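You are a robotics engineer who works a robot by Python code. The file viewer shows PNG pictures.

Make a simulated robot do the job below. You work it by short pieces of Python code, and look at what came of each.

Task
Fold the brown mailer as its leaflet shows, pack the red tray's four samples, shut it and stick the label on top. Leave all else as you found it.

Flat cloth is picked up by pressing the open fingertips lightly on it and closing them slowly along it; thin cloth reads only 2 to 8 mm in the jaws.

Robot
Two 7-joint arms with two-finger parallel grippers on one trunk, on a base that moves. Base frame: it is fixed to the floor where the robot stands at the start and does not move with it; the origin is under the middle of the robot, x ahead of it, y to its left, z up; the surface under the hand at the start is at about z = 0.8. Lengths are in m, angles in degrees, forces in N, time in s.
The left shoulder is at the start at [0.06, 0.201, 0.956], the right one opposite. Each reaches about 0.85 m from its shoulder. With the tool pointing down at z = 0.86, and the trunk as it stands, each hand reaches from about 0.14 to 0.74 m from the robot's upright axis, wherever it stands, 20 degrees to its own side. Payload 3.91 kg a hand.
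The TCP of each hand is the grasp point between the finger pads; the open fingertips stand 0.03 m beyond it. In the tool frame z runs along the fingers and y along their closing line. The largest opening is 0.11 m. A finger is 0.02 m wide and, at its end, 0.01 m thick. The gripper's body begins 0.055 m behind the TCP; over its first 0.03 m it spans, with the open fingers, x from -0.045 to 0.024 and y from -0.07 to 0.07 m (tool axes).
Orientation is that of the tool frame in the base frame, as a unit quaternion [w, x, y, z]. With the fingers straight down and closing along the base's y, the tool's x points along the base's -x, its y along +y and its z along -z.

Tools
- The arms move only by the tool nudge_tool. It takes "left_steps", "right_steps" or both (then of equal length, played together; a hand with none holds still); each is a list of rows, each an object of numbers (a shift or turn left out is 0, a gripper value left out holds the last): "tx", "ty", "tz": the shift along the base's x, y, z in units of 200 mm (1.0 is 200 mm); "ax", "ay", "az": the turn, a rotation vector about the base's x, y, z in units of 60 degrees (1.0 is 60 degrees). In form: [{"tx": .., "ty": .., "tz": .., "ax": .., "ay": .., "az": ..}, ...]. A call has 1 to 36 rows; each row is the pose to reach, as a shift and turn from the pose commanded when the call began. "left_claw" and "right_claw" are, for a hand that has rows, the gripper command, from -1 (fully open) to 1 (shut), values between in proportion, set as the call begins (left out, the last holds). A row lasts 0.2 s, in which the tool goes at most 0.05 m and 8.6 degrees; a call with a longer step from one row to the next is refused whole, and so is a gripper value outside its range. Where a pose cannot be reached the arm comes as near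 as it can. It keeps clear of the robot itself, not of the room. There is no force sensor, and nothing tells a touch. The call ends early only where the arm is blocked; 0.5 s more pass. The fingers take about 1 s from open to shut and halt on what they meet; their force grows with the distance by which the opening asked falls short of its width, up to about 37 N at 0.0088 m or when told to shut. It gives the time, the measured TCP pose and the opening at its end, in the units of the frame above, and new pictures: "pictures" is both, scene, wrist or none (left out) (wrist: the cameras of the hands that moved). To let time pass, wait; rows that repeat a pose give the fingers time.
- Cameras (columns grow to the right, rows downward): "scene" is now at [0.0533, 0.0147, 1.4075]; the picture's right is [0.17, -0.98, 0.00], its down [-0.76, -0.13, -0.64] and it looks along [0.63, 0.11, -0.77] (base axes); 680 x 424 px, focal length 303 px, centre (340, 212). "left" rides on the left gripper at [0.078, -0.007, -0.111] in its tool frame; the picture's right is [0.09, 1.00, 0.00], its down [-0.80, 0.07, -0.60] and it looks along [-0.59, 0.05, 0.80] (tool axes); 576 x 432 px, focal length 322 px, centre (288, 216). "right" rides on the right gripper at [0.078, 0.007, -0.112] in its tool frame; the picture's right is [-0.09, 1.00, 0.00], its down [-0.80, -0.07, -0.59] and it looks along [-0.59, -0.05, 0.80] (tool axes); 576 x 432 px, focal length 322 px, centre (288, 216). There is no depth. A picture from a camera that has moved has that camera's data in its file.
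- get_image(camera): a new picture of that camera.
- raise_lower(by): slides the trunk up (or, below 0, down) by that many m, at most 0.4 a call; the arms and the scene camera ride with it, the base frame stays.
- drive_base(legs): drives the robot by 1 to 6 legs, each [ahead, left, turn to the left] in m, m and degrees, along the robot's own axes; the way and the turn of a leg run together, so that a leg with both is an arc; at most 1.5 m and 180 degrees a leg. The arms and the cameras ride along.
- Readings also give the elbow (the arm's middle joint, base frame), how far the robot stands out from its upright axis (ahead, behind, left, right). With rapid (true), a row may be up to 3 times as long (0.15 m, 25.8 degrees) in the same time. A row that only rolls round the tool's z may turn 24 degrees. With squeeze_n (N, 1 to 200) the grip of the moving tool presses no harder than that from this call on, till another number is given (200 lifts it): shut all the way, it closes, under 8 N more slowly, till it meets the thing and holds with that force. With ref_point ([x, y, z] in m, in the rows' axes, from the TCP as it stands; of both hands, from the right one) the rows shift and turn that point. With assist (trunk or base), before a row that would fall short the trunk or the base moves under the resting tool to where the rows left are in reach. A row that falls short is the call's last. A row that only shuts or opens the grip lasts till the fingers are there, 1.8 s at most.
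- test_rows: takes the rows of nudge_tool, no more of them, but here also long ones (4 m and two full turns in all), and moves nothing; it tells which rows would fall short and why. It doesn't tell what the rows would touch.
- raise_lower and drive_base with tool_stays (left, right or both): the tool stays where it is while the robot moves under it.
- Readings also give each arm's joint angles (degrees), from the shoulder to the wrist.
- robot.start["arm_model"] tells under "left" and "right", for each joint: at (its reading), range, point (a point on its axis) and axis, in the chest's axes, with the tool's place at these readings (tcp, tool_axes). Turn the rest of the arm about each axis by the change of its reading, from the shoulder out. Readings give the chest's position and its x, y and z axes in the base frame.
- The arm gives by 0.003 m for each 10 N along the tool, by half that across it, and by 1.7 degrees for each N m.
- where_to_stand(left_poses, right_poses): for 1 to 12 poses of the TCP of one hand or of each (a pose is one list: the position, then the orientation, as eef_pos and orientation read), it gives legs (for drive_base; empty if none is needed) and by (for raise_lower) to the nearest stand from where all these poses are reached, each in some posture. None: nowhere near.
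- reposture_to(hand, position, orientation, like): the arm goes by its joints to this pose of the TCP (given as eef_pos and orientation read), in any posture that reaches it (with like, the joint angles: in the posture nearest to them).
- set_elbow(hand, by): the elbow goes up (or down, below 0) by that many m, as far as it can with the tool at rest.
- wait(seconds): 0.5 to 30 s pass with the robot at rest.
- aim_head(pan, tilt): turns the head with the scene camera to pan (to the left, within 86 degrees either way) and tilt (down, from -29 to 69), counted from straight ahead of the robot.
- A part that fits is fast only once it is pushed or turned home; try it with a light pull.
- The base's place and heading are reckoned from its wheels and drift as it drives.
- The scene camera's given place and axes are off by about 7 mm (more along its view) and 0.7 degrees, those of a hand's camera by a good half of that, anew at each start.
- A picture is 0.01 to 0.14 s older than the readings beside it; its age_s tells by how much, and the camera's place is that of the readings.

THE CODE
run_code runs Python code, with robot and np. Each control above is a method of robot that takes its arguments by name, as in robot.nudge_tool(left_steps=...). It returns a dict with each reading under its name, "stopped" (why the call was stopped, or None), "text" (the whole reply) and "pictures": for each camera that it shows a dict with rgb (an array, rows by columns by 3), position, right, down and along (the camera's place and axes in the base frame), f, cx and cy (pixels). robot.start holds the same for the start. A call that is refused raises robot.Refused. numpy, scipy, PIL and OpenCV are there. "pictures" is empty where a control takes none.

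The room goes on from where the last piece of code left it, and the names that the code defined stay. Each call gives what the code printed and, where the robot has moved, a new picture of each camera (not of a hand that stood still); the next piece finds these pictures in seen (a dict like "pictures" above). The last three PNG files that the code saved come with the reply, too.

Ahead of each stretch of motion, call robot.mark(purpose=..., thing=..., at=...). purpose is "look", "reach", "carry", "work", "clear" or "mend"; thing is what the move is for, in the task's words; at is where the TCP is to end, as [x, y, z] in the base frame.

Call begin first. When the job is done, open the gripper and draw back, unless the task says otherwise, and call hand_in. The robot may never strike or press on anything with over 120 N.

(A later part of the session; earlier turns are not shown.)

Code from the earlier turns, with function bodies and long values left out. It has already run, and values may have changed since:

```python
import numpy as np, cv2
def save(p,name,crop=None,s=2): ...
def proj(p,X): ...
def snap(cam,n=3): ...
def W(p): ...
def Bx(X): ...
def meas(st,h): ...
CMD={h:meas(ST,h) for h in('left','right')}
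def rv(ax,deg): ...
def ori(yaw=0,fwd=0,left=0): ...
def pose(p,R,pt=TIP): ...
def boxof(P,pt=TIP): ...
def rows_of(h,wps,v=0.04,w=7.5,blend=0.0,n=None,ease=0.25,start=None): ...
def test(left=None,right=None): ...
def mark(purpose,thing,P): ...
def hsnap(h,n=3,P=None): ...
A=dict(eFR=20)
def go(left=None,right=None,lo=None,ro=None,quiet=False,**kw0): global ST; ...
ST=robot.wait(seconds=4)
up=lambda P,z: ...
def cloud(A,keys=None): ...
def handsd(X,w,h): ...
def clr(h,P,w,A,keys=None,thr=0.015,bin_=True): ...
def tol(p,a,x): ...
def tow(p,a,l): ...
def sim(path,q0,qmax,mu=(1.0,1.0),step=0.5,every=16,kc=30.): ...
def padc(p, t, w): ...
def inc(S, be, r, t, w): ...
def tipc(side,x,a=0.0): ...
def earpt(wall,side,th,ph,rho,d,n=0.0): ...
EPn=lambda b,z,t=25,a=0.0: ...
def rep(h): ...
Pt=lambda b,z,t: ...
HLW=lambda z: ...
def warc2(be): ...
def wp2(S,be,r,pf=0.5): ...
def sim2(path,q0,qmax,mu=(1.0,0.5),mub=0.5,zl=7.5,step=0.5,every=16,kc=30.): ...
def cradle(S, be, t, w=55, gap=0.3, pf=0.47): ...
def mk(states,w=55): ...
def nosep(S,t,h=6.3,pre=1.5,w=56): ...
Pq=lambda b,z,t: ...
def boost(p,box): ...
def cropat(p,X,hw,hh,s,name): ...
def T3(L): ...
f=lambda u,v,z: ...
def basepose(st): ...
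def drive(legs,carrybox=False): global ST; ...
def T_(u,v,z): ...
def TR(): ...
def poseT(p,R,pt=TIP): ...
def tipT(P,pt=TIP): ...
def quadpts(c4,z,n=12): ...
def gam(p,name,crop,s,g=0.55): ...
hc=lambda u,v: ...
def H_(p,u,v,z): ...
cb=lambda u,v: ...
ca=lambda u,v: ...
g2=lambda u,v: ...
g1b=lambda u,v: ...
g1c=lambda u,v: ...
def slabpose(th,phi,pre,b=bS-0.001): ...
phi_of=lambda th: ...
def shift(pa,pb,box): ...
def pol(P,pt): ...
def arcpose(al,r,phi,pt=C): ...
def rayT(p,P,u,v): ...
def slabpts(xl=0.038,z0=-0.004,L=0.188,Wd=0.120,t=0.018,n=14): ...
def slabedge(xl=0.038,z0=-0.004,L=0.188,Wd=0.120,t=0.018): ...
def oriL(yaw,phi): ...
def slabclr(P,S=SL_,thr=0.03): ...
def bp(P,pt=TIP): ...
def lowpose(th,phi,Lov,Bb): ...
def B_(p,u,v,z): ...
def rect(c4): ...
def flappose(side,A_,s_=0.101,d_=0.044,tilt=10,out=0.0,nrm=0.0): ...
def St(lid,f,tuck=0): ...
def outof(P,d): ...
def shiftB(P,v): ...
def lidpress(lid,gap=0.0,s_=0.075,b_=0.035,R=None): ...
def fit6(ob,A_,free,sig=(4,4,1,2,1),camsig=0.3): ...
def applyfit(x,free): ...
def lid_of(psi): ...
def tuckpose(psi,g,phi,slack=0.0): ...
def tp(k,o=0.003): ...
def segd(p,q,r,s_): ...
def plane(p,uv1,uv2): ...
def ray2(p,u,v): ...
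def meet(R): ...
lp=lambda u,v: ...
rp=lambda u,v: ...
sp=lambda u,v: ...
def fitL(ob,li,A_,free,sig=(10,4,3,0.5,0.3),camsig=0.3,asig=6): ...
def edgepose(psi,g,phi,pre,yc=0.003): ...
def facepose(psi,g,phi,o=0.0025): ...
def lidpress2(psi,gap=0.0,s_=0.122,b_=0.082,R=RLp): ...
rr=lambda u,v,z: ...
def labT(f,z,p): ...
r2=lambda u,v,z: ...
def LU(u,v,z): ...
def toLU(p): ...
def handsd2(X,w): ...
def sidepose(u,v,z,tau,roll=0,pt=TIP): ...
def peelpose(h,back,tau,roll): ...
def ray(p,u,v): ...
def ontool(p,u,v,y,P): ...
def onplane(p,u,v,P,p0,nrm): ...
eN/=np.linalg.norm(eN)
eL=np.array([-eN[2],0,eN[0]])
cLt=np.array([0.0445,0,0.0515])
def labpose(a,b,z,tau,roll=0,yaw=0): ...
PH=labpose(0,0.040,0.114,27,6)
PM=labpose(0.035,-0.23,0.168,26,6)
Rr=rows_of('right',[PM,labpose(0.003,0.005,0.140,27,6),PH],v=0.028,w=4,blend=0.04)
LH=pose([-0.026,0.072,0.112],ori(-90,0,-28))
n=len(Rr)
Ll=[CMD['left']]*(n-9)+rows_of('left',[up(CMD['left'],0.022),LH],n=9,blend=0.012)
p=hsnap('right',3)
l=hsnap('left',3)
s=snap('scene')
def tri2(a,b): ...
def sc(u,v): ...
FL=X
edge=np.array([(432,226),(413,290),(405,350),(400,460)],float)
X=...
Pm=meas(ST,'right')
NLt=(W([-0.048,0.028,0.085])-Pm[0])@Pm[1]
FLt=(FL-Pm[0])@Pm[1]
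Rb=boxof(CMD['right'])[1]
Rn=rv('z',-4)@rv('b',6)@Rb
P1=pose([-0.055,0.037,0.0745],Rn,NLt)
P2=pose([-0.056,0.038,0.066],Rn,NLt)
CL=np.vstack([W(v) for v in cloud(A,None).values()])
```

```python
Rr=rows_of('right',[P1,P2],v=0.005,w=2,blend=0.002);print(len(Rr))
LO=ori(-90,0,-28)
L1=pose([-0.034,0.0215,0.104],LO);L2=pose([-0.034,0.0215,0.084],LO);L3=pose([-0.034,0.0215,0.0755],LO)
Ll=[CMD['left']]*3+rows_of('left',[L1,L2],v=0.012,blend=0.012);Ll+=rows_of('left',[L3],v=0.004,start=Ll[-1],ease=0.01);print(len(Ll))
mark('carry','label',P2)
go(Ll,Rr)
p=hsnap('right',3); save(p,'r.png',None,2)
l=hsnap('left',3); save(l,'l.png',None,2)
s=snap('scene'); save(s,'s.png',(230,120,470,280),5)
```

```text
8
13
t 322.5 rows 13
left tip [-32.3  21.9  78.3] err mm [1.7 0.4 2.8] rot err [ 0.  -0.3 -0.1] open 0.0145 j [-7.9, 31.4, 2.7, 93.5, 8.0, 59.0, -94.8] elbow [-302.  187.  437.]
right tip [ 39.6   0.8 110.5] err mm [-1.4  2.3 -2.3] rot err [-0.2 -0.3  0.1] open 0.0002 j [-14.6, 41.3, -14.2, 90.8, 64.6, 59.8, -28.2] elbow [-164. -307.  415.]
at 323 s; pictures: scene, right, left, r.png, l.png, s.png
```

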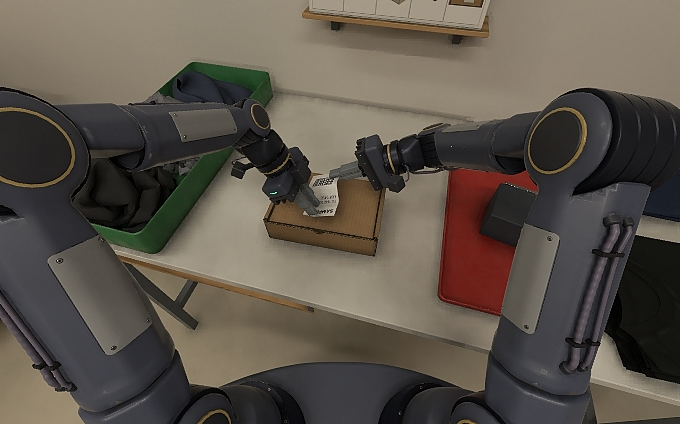

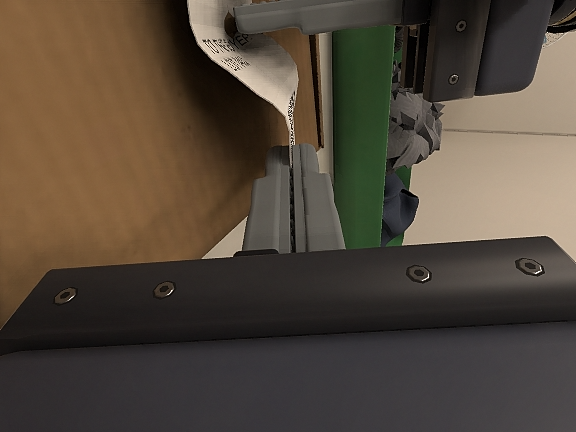

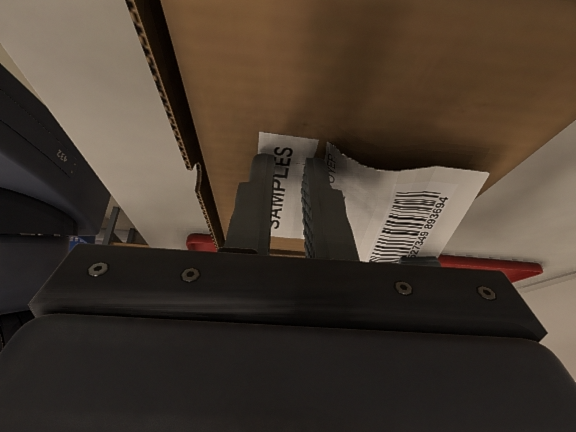

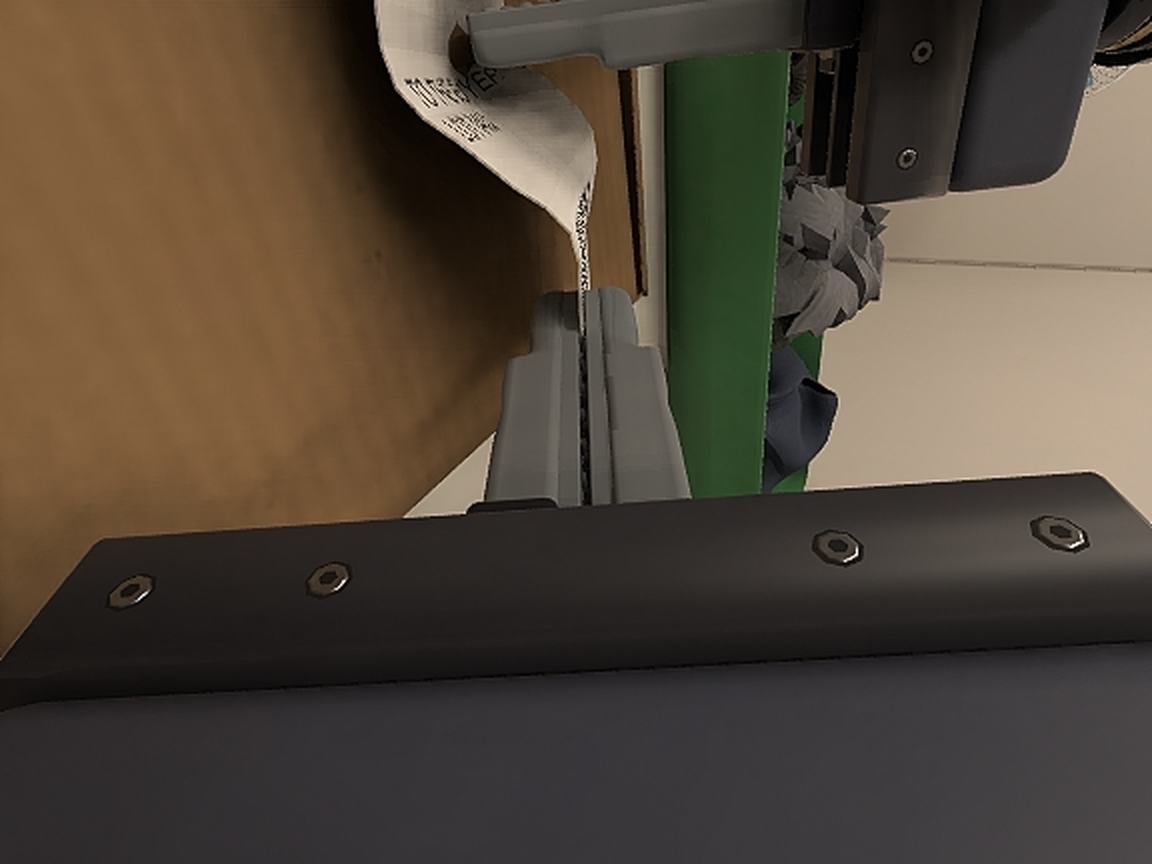

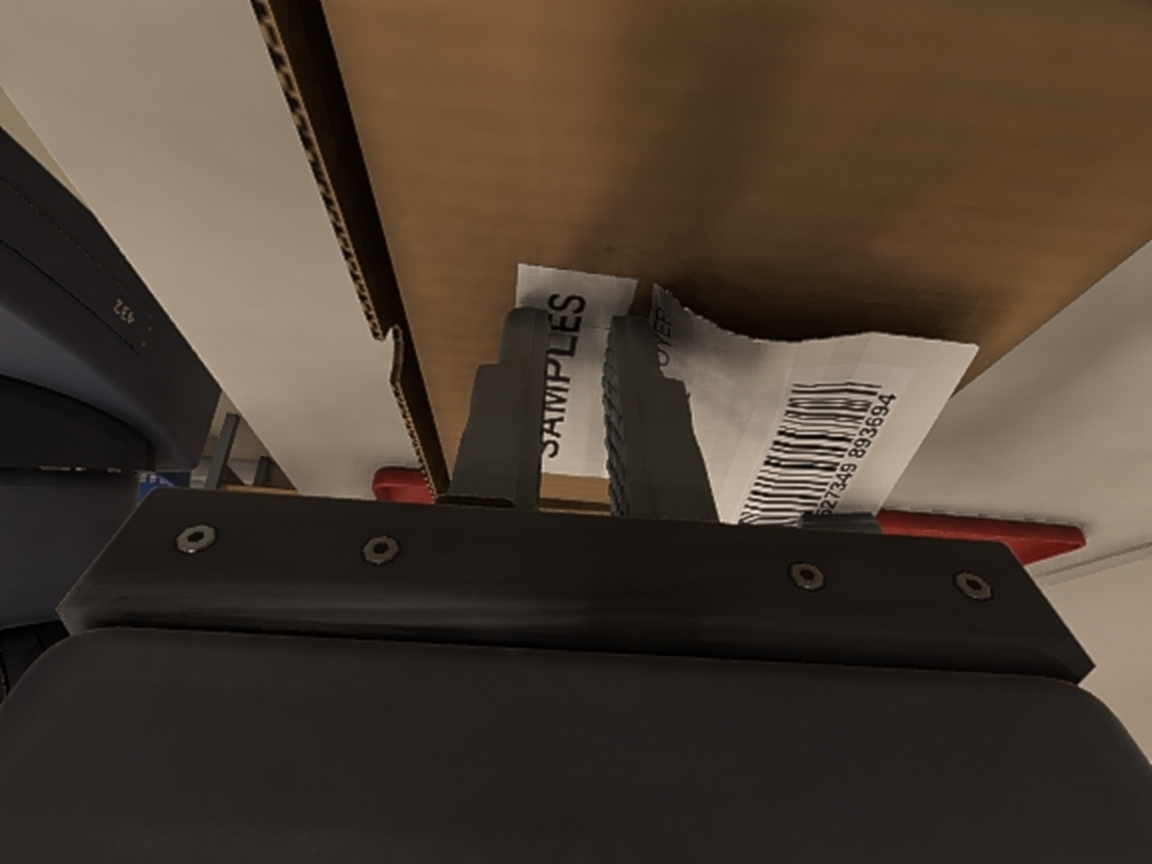

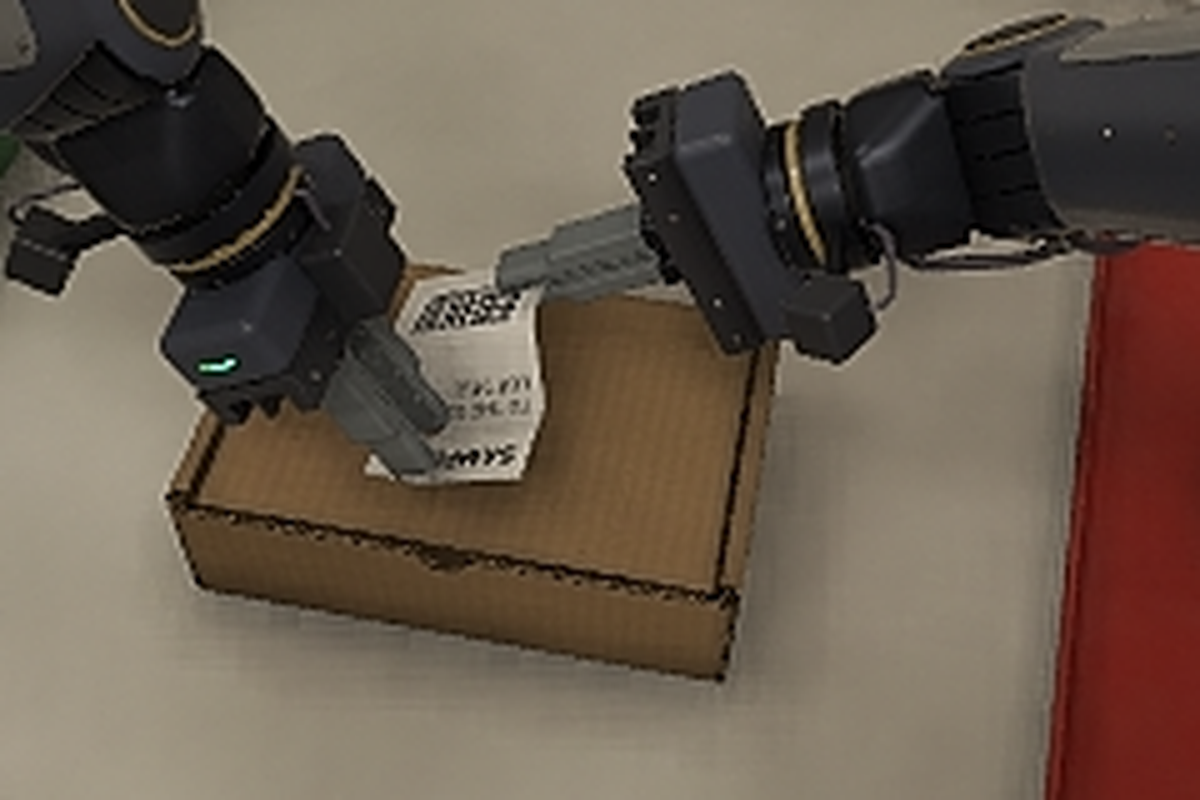

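```python
Rb=boxof(CMD['right'])[1]
Q1=pose([0.043,-0.030,0.109],Rb);Q2=pose([0.043,-0.062,0.112],rv('a',-10)@rv('b',-3)@Rb)
for P in(Q1,Q2): print(bp(P),handsd2((CL-P[0])@P[1],0.016),clr('right',P,0.016,A,thr=0.02))
Rr=[CMD['right']]*3+rows_of('right',[Q1,Q2],v=0.010,w=4,blend=0.008);print(len(Rr))
mark('clear','label',Q2)
go(None,Rr,ro=0.014)
p=hsnap('right',3); save(p,'r.png',None,2)
l=hsnap('left',3); save(l,'l.png',None,2)
s=snap('scene'); save(s,'s.png',(230,120,470,280),5)
```

```text
[ 43. -30. 109.] {'fing': np.float64(19.8), 'body': np.float64(22.3)} ['body-B 17', 'fing-lid 20', 'body-eBR 19', 'body-SR 15', 'body-PR 15']
[ 43. -62. 112.] {'fing': np.float64(24.8), 'body': np.float64(58.1)} []
10
t 325.3 rows 10
left tip [-32.4  22.   78.3] err mm [1.6 0.5 2.8] rot err [ 0.  -0.3 -0.1] open 0.0145 j [-7.9, 31.4, 2.7, 93.4, 8.0, 59.0, -94.8] elbow [-302.  189.  439.]
right tip [ 41.7 -62.5 113. ] err mm [-1.3 -0.5  1. ] rot err [ 0.4 -0.1 -0.4] open 0.014 j [-15.6, 35.2, -19.9, 92.3, 53.3, 60.9, -23.6] elbow [-187. -326.  433.]
at 325 s; pictures: scene, right, r.png, l.png, s.png
```

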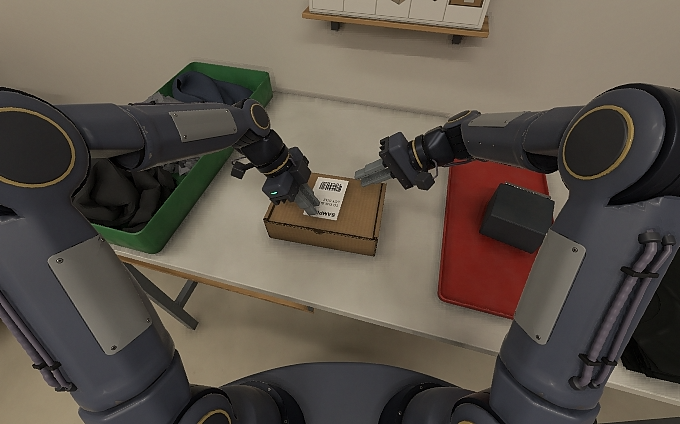

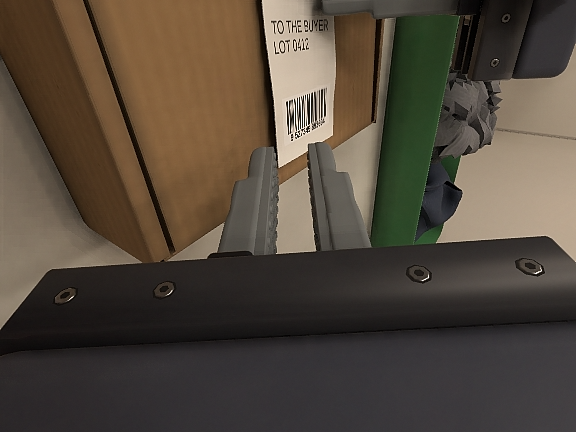

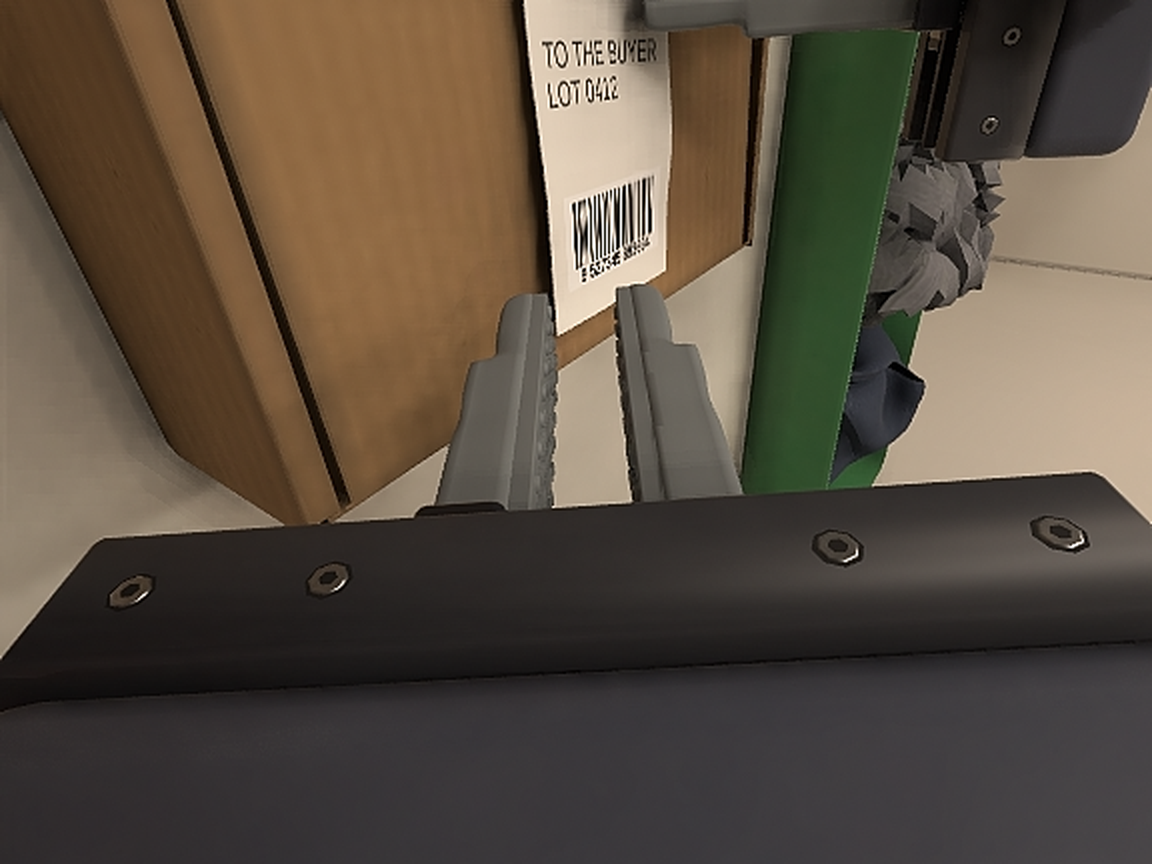

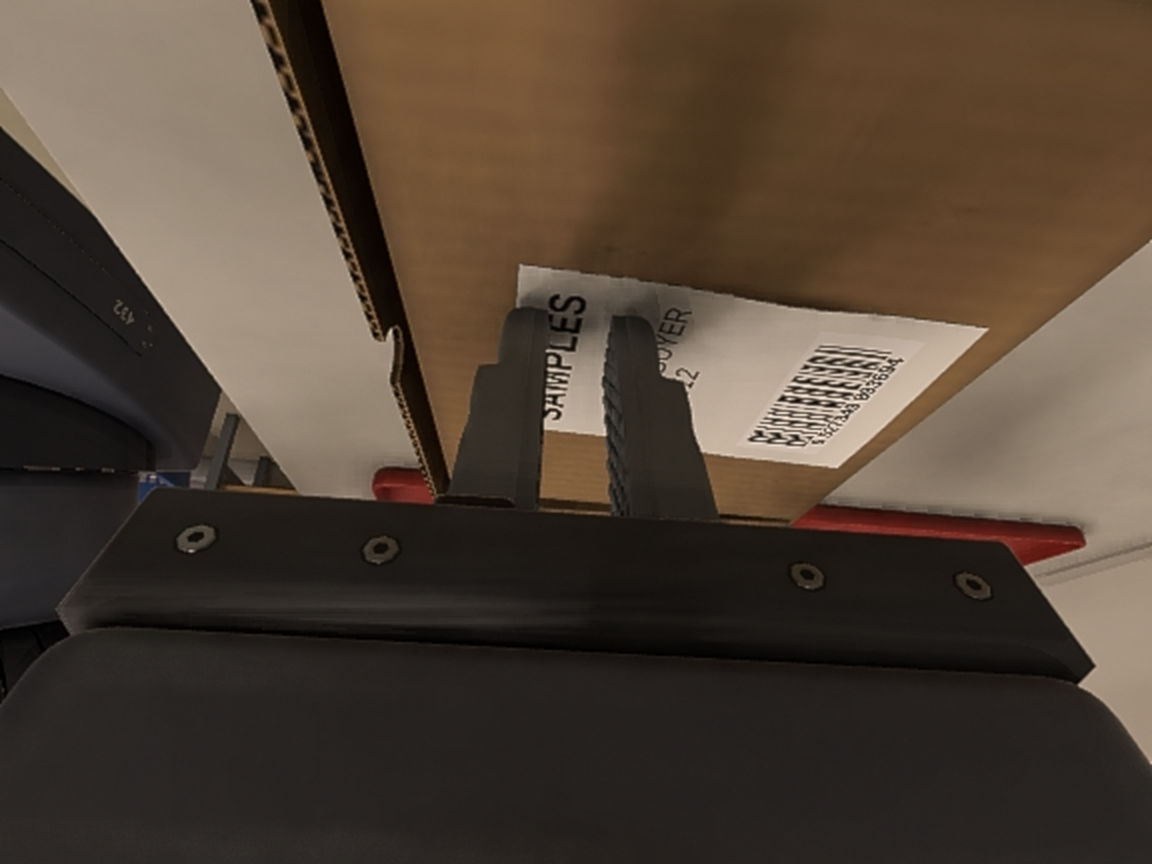

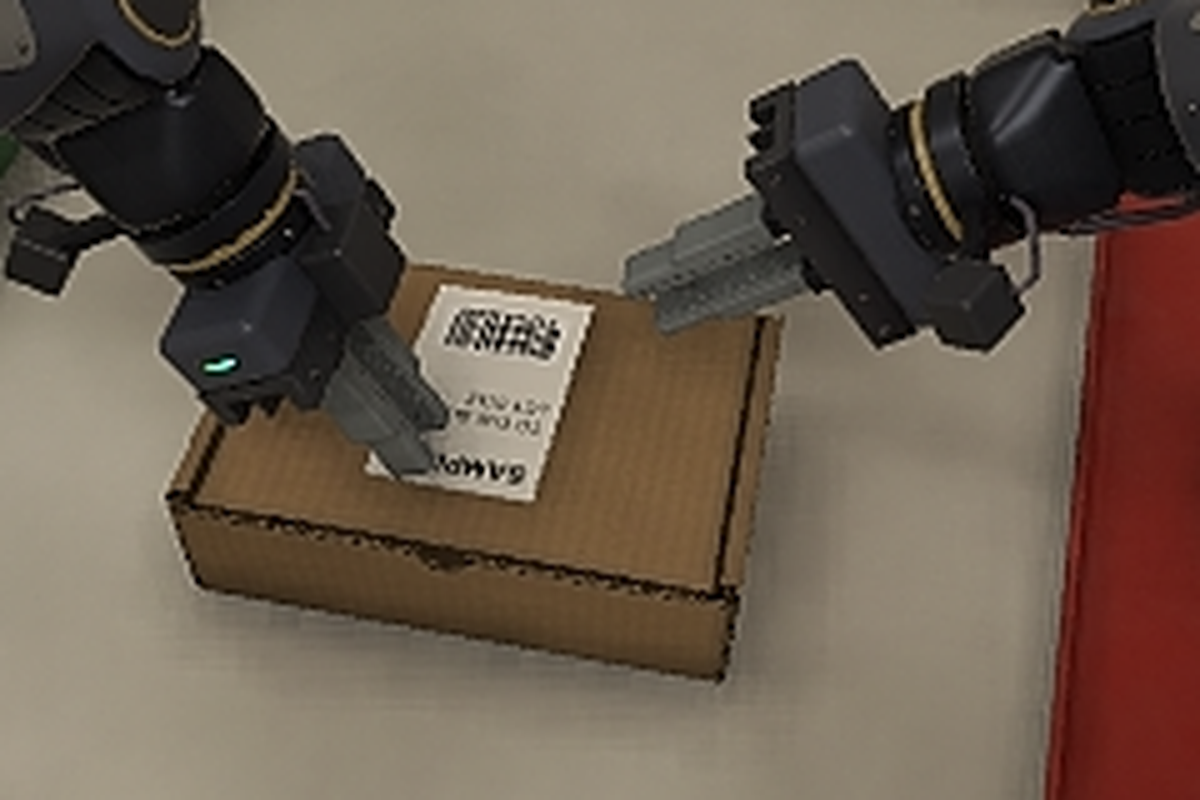

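```python
cs={'FL':((441,285),(988,329),(666,270)),'FR':((595,305),(836,467),(559,334)),'NR':((534,501),None,None),'NL':((366,473),(520,264),None)}
for k,(a_,b_,c_) in cs.items():
    print(k,B_(*sc(*a_),0.074),B_(l,b_[0]/2,b_[1]/2,0.074) if b_ else '',B_(p,c_[0]/2,c_[1]/2,0.074) if c_ else '',(Bx(tri2(sc(*a_),(l,b_[0]/2,b_[1]/2)))*1000).round(1) if b_ else '')
print([B_(l,u/2,v/2,0.074) for u,v in[(600,275),(660,284),(730,294),(800,306),(870,314),(545,430),(605,436),(700,455)]])
print([B_(p,u/2,v/2,0.074) for u,v in[(525,5),(535,100),(548,200),(553,290)]])
save(l,'l.png',(240,110,520,260),5)
```

```text
FL [67.  40.1 74. ] [66.6 36.7 74. ] [67.1 43.3 74. ] [64.5 39.3 76.2]
FR [ 69.2 -35.1  74. ] [ 68.2 -50.5  74. ] [ 66.7 -25.5  74. ] [ 61.5 -36.3  80.9]
NR [-49.8 -31.4  74. ]   
NL [-50.1  43.5  74. ] [-47.   46.6  74. ]  [-47.6  44.1  71.5]
[array([-29.2,  45.1,  74. ]), array([-15.4,  43.7,  74. ]), array([ 1.2, 42.1, 74. ]), array([18.6, 39.8, 74. ]), array([35.9, 38.9, 74. ]), array([-38.6, -35.9,  74. ]), array([-18.2, -37.4,  74. ]), array([ 17.2, -47.8,  74. ])]
[array([-22.3, -27.6,  74. ]), array([ -1.3, -27. ,  74. ]), array([ 24.7, -25.2,  74. ]), array([ 51.4, -26.5,  74. ])]
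at 325 s; pictures: l.png
```

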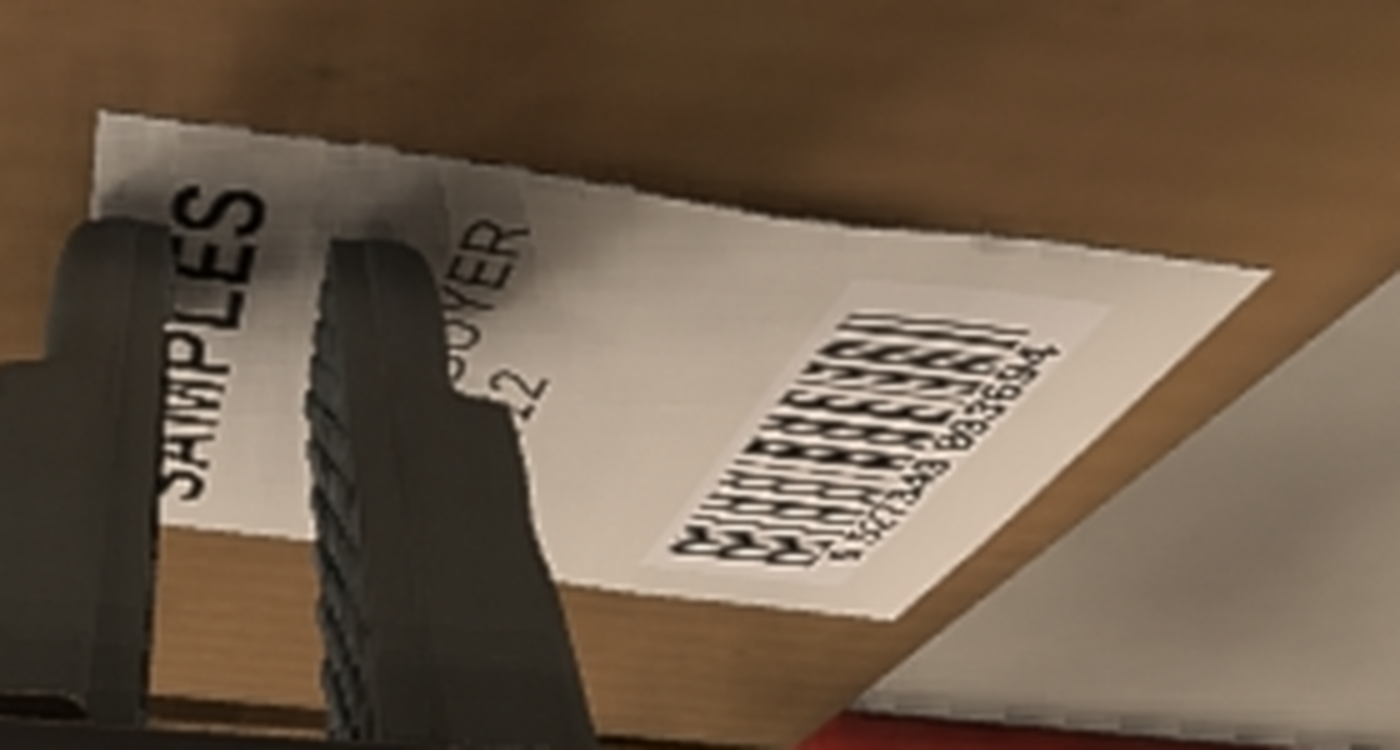

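```python
lc=np.array([0.0075,0.0043]);ly=-2.2
def lab(u,z,ski=0,v=0):
    c,s_=np.cos(np.radians(ly)),np.sin(np.radians(ly))
    return pose([lc[0]+c*u-s_*v,lc[1]+s_*u+c*v,z+0.010*abs(np.sin(np.radians(ski)))],rv('z',ly)@ori(0,ski,0))
LW0=pose([-0.004,0.1075,0.092],LO);LW=pose([-0.004,0.1075,0.0745],LO)
Ll=rows_of('left',[up(CMD['left'],0.022),up(LW0,0.006),LW0],v=0.018,blend=0.012);Ll+=rows_of('left',[LW],v=0.005,start=Ll[-1],ease=0.01)
R1=lab(-0.047,0.105);R2=lab(-0.047,0.086);R3=lab(-0.047,0.0718)
Rr=rows_of('right',[R1,R2],v=0.016,w=6.5,blend=0.012);Rr+=rows_of('right',[R3],v=0.004,start=Rr[-1],ease=0.01)
print(len(Ll),len(Rr))
n=max(len(Ll),len(Rr));Ll+=[Ll[-1]]*(n-len(Ll));Rr+=[Rr[-1]]*(n-len(Rr))
test(Ll,Rr)
g=np.array([[x,y,z] for x in(-.045,-.02,0,.026) for y in np.linspace(-.072,.072,7) for z in(-.055,-.09,-.125)]+[[x,y,z] for x in(-.01,.01) for y in(-.045,0,.045) for z in(.03,0,-.03)])
for a_,b_ in zip(Ll,Rr):
    X=a_[0]+g@a_[1].T;print(bp(a_),bp(b_),{k:round(v.min()*1000) for k,v in handsd((X-b_[0])@b_[1],0.01,'right').items()})
for u in(-0.047,0,0.047):
    b_=lab(u,0.072);X=LW[0]+g@LW[1].T;print({k:round(v.min()*1000) for k,v in handsd((X-b_[0])@b_[1],0.064,'right').items()})
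print(clr('left',LW,0.06,A,thr=0.02))
```

```text
12 15
every row is in reach
[-34.   21.5  84.6] [ 38.  -57.4 111. ] {'fing': 72, 'body': 105, 'cam': 170, 'wrist': 175}
[-32.   27.1  96.3] [ 30.9 -51.  109.6] {'fing': 63, 'body': 92, 'cam': 159, 'wrist': 161}
[-26.7  42.5  97.6] [ 21.6 -42.9 108.1] {'fing': 67, 'body': 86, 'cam': 154, 'wrist': 156}
[-21.2  58.1  97.7] [ 11.8 -34.6 106.7] {'fing': 72, 'body': 81, 'cam': 149, 'wrist': 149}
[-15.8  73.7  97.8] [  1.9 -26.4 105.7] {'fing': 79, 'body': 76, 'cam': 143, 'wrist': 141}
[-10.4  89.2  97.9] [ -8.  -18.4 104.9] {'fing': 85, 'body': 71, 'cam': 136, 'wrist': 133}
[ -5.8 102.4  97. ] [-17.9 -10.6 104.6] {'fing': 90, 'body': 64, 'cam': 127, 'wrist': 123}
[ -4.  107.5  92. ] [-27.9  -2.8 104.6] {'fing': 88, 'body': 50, 'cam': 113, 'wrist': 106}
[ -4.  107.5  87.7] [-36.9   4.  103.9] {'fing': 80, 'body': 34, 'cam': 96, 'wrist': 86}
[ -4.  107.5  83.2] [-39.5   6.1  94. ] {'fing': 74, 'body': 29, 'cam': 90, 'wrist': 78}
[ -4.  107.5  78.8] [-39.5   6.1  86. ] {'fing': 74, 'body': 29, 'cam': 88, 'wrist': 77}
[ -4.  107.5  74.5] [-39.5   6.1  82.5] {'fing': 74, 'body': 29, 'cam': 88, 'wrist': 77}
[ -4.  107.5  74.5] [-39.5   6.1  78.9] {'fing': 75, 'body': 29, 'cam': 87, 'wrist': 76}
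[ -4.  107.5  74.5] [-39.5   6.1  75.3] {'fing': 75, 'body': 29, 'cam': 85, 'wrist': 74}
[ -4.  107.5  74.5] [-39.5   6.1  71.8] {'fing': 76, 'body': 29, 'cam': 84, 'wrist': 73}
{'fing': 49, 'body': 29, 'cam': 84, 'wrist': 73}
{'fing': 51, 'body': 31, 'cam': 81, 'wrist': 75}
{'fing': 53, 'body': 33, 'cam': 82, 'wrist': 77}
['fing-lid -0', 'fing-eFL 2', 'fing-eBL 4', 'fing-SL 4', 'fing-PL -2', 'fing-IL -2', 'fing-fL -0']
at 325 s; pictures: scene
```

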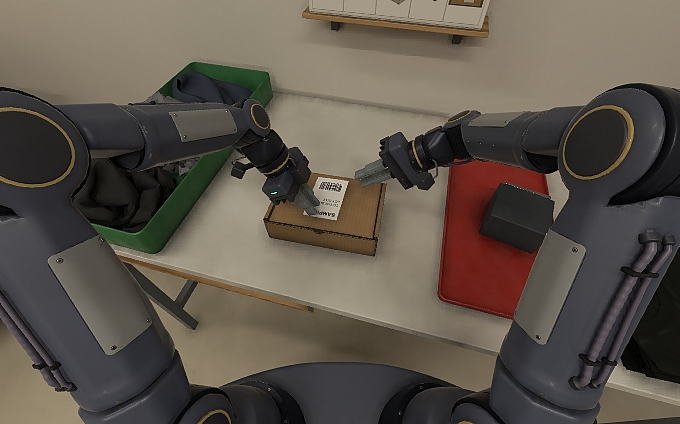

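```python
mark('reach','label',R3)
go(Ll,Rr,ro=0.001)
p=hsnap('right',3); save(p,'r.png',None,2)
l=hsnap('left',3); save(l,'l.png',None,2)
s=snap('scene'); save(s,'s.png',(230,120,470,280),5)
```

```text
t 328.5 rows 15
left tip [ -3.8 107.1  79.7] err mm [ 0.2 -0.4  5.2] rot err [-0.1 -0.3 -0.3] open 0.0144 j [1.1, 34.8, 1.7, 81.3, 7.1, 69.2, -103.2] elbow [-293.  213.  416.]
right tip [-40.2   5.4  73.7] err mm [-0.7 -0.7  1.9] rot err [ 0.1 -0.5  0.2] open 0.0003 j [-60.6, 51.3, -41.1, 82.0, 14.5, 65.8, 35.4] elbow [-280. -148.  437.]
at 329 s; pictures: scene, right, left, r.png, l.png, s.png
```

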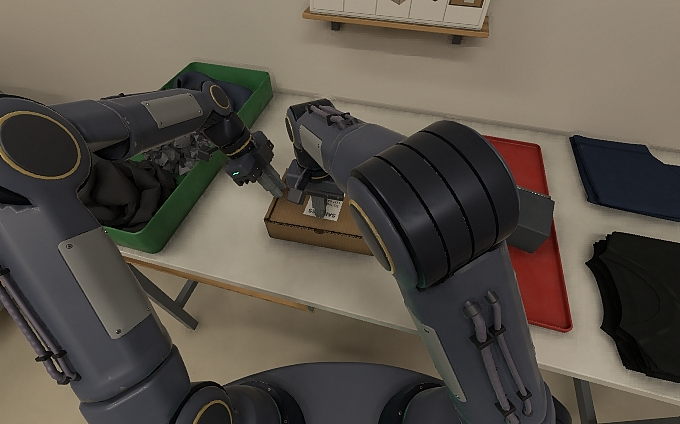

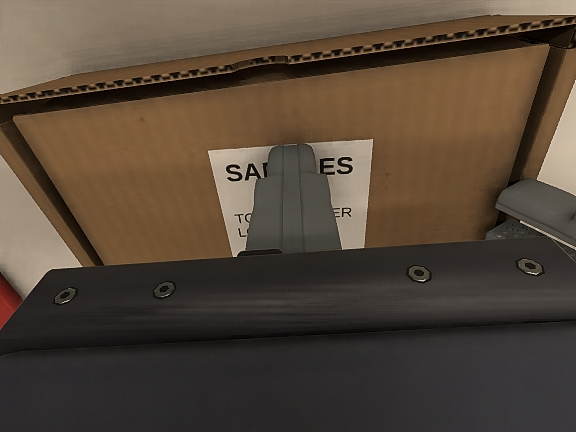

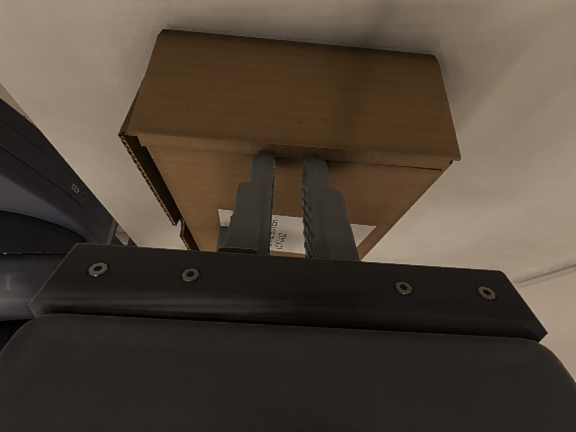

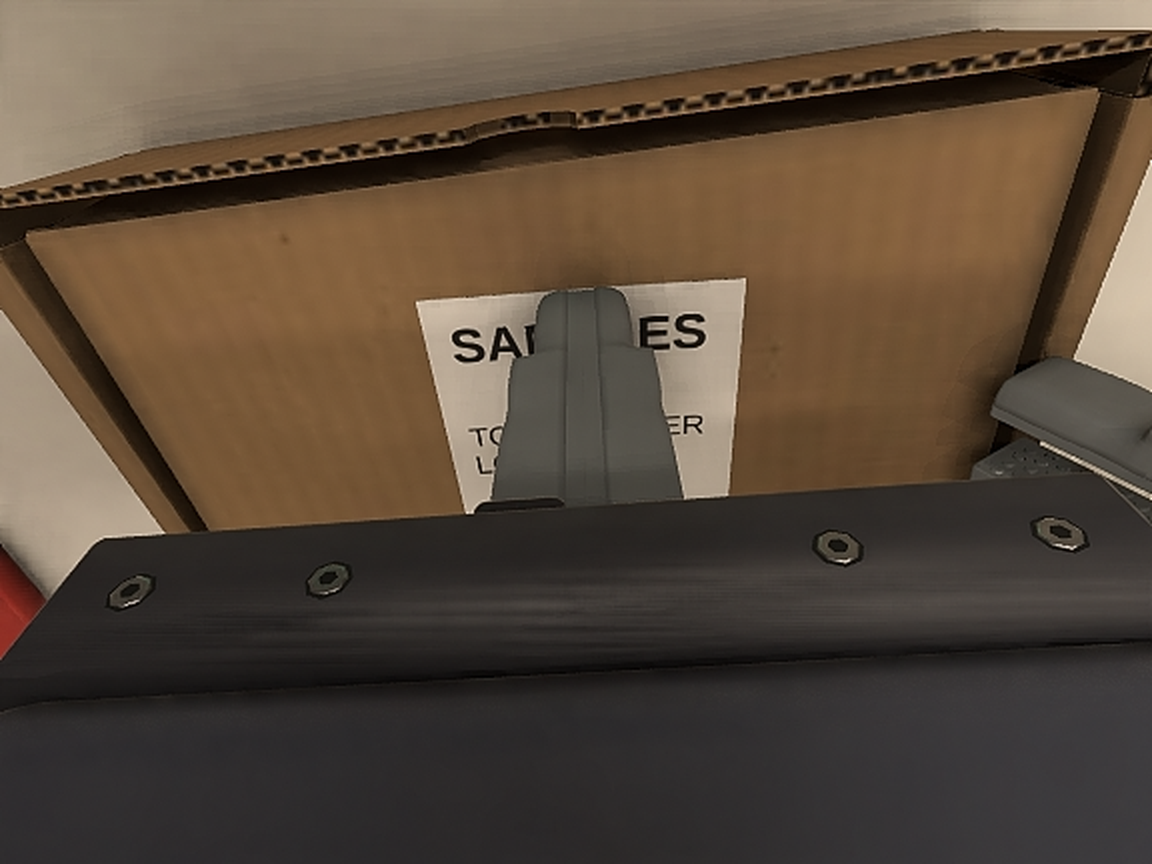

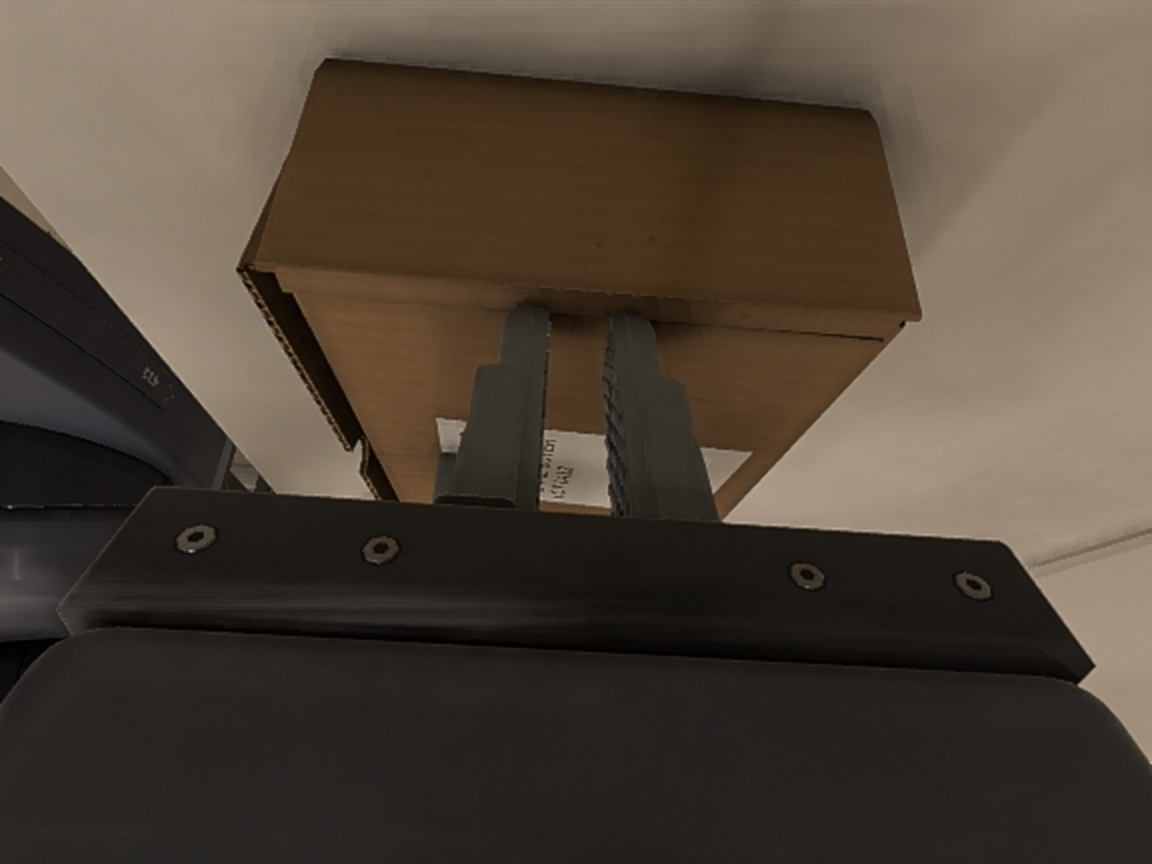

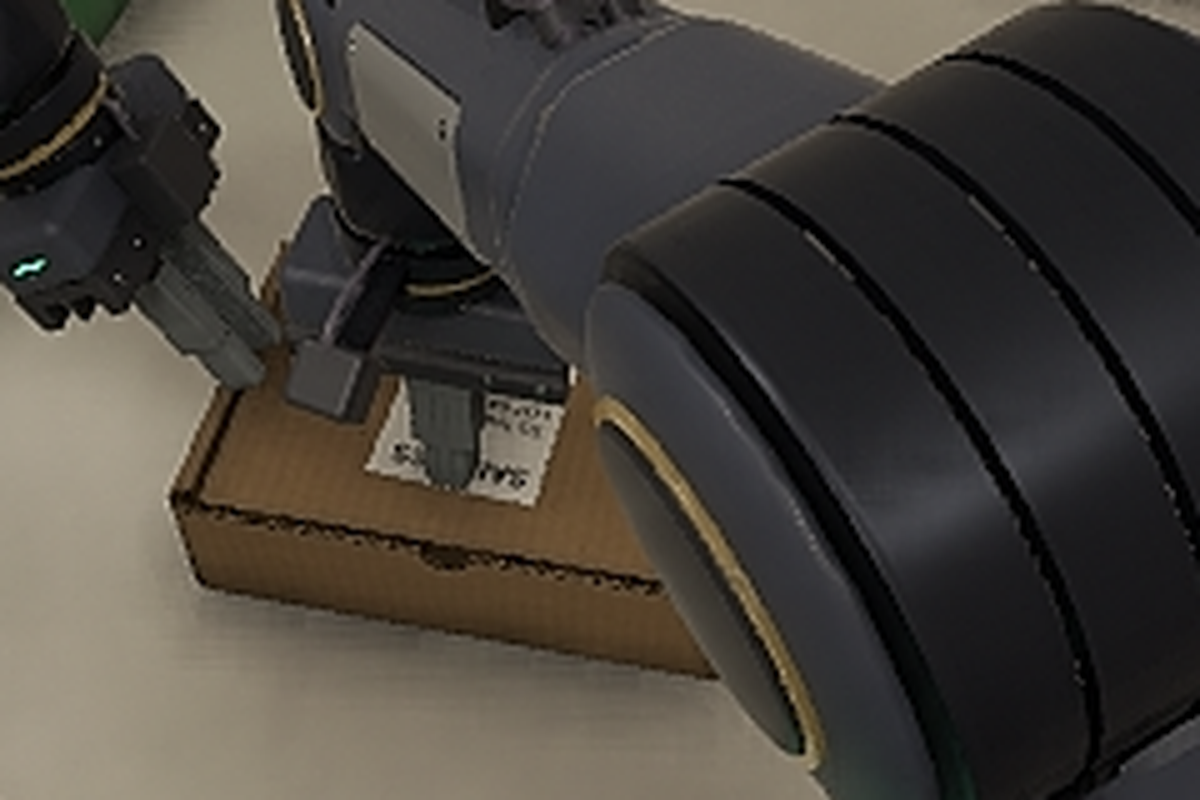

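```python
print([B_(p,u/2,v/2,0.073) for u,v in[(416,301),(746,279),(27,233),(1098,89)]])
S1=lab(-0.020,0.0715,5)
mark('work','label',S1)
go(None,rows_of('right',[S1],v=0.008))
p=hsnap('right',3); save(p,'r.png',None,2)
l=hsnap('left',3); save(l,'l.png',(110,100,470,280),3)
```

```text
[array([-51.6, -31.9,  73. ]), array([-47.4,  42.4,  73. ]), array([ -77.3, -109.3,   73. ]), array([-77.4, 106.9,  73. ])]
t 329.8 rows 4
left tip [ -3.2 107.1  79.6] err mm [ 0.8 -0.4  5.1] rot err [-0.1 -0.3 -0.1] open 0.0144 j [1.1, 34.9, 1.7, 81.2, 7.1, 69.1, -103.2] elbow [-288.  214.  416.]
right tip [-14.7   7.1  72.7] err mm [-2.2  2.   0.3] rot err [0.1 0.3 0.2] open 0.0003 j [-59.9, 52.5, -42.0, 80.3, 13.0, 63.1, 35.1] elbow [-277. -145.  428.]
at 330 s; pictures: scene, right, r.png, l.png
```

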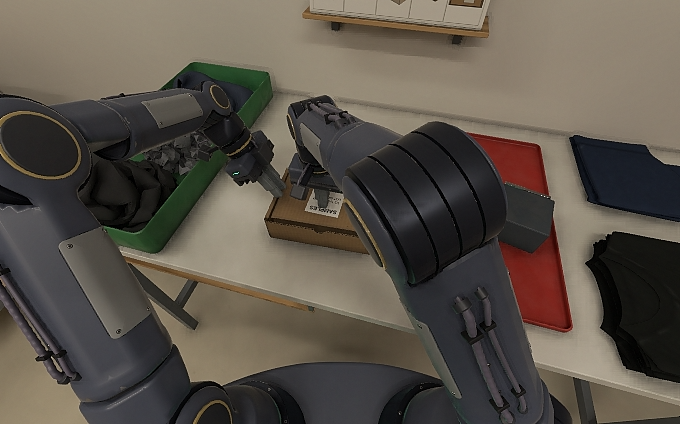

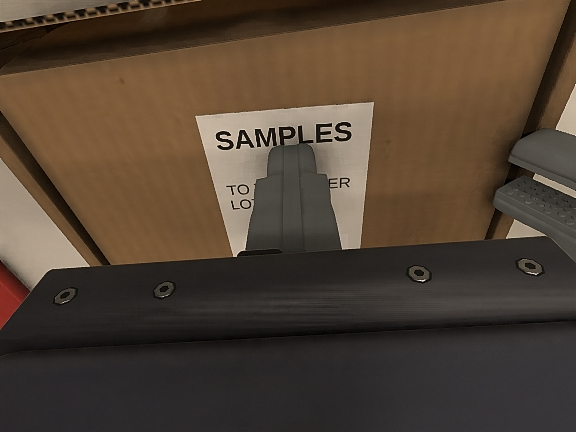

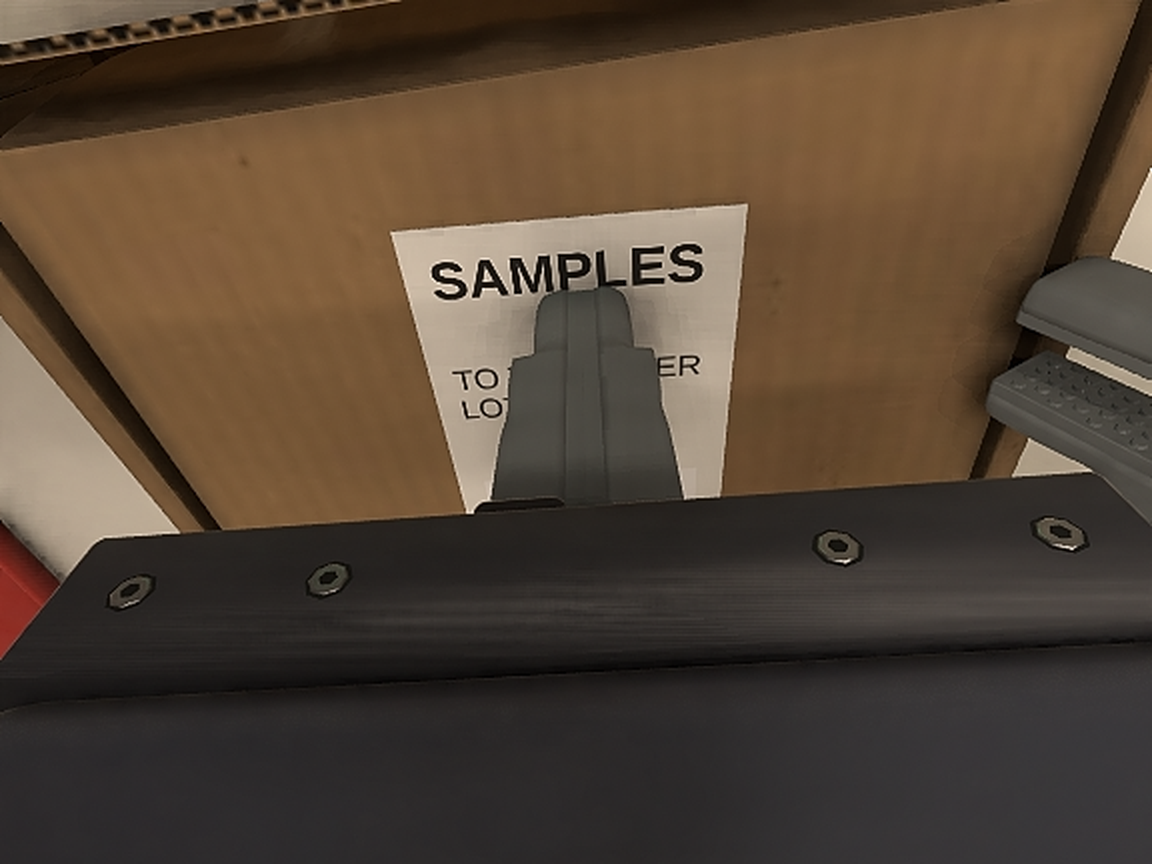

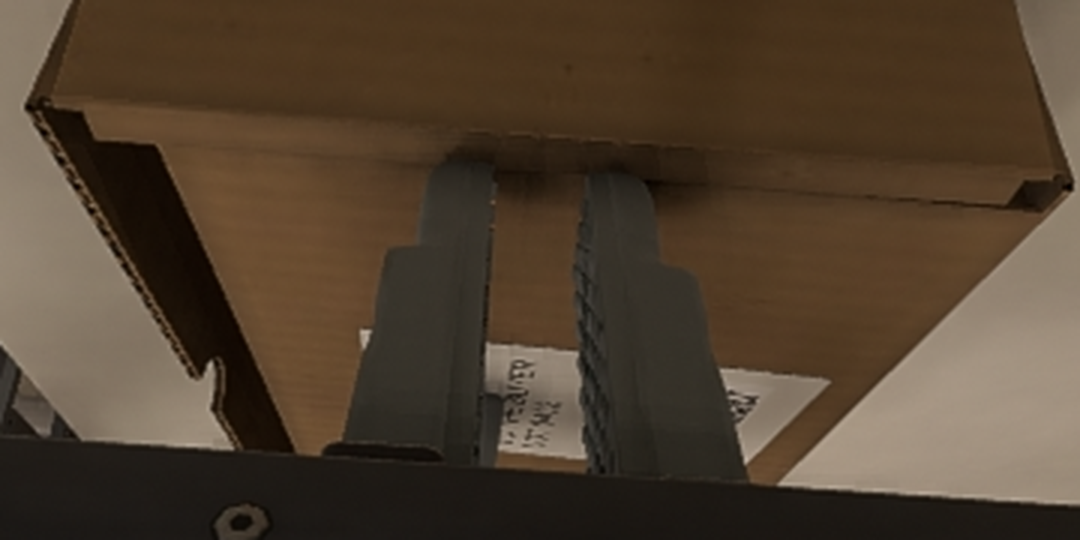

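```python
print([B_(p,u/2,v/2,0.072) for u,v in[(391,232),(748,204),(0,149),(1000,3)]])
zs=0.0708
E1=lab(0.055,zs,0,-0.0015)
mark('work','label',E1)
go(None,rows_of('right',[lab(0.005,zs,5,-0.0015),lab(0.040,zs,5,-0.0015),E1],v=0.012,w=4))
p=hsnap('right',3); save(p,'r.png',None,2)
l=hsnap('left',3); save(l,'l.png',(110,100,470,280),3)
```

```text
[array([-42.9, -30.6,  72. ]), array([-39.4,  43.4,  72. ]), array([-68.4, -99.2,  72. ]), array([-69.1,  84.2,  72. ])]
t 331.8 rows 8
left tip [ -1.7 107.9  81.4] err mm [2.3 0.4 6.9] rot err [-0.  -0.8 -0.1] open 0.0144 j [1.1, 34.8, 1.7, 81.2, 7.2, 68.7, -103.3] elbow [-292.  212.  416.]
right tip [60.   2.9 75. ] err mm [-2.4  2.2  4.2] rot err [0.  0.  0.4] open 0.0003 j [-46.1, 60.3, -40.0, 59.3, 15.8, 76.1, 29.3] elbow [-208. -137.  387.]
at 332 s; pictures: scene, right, r.png, l.png
```

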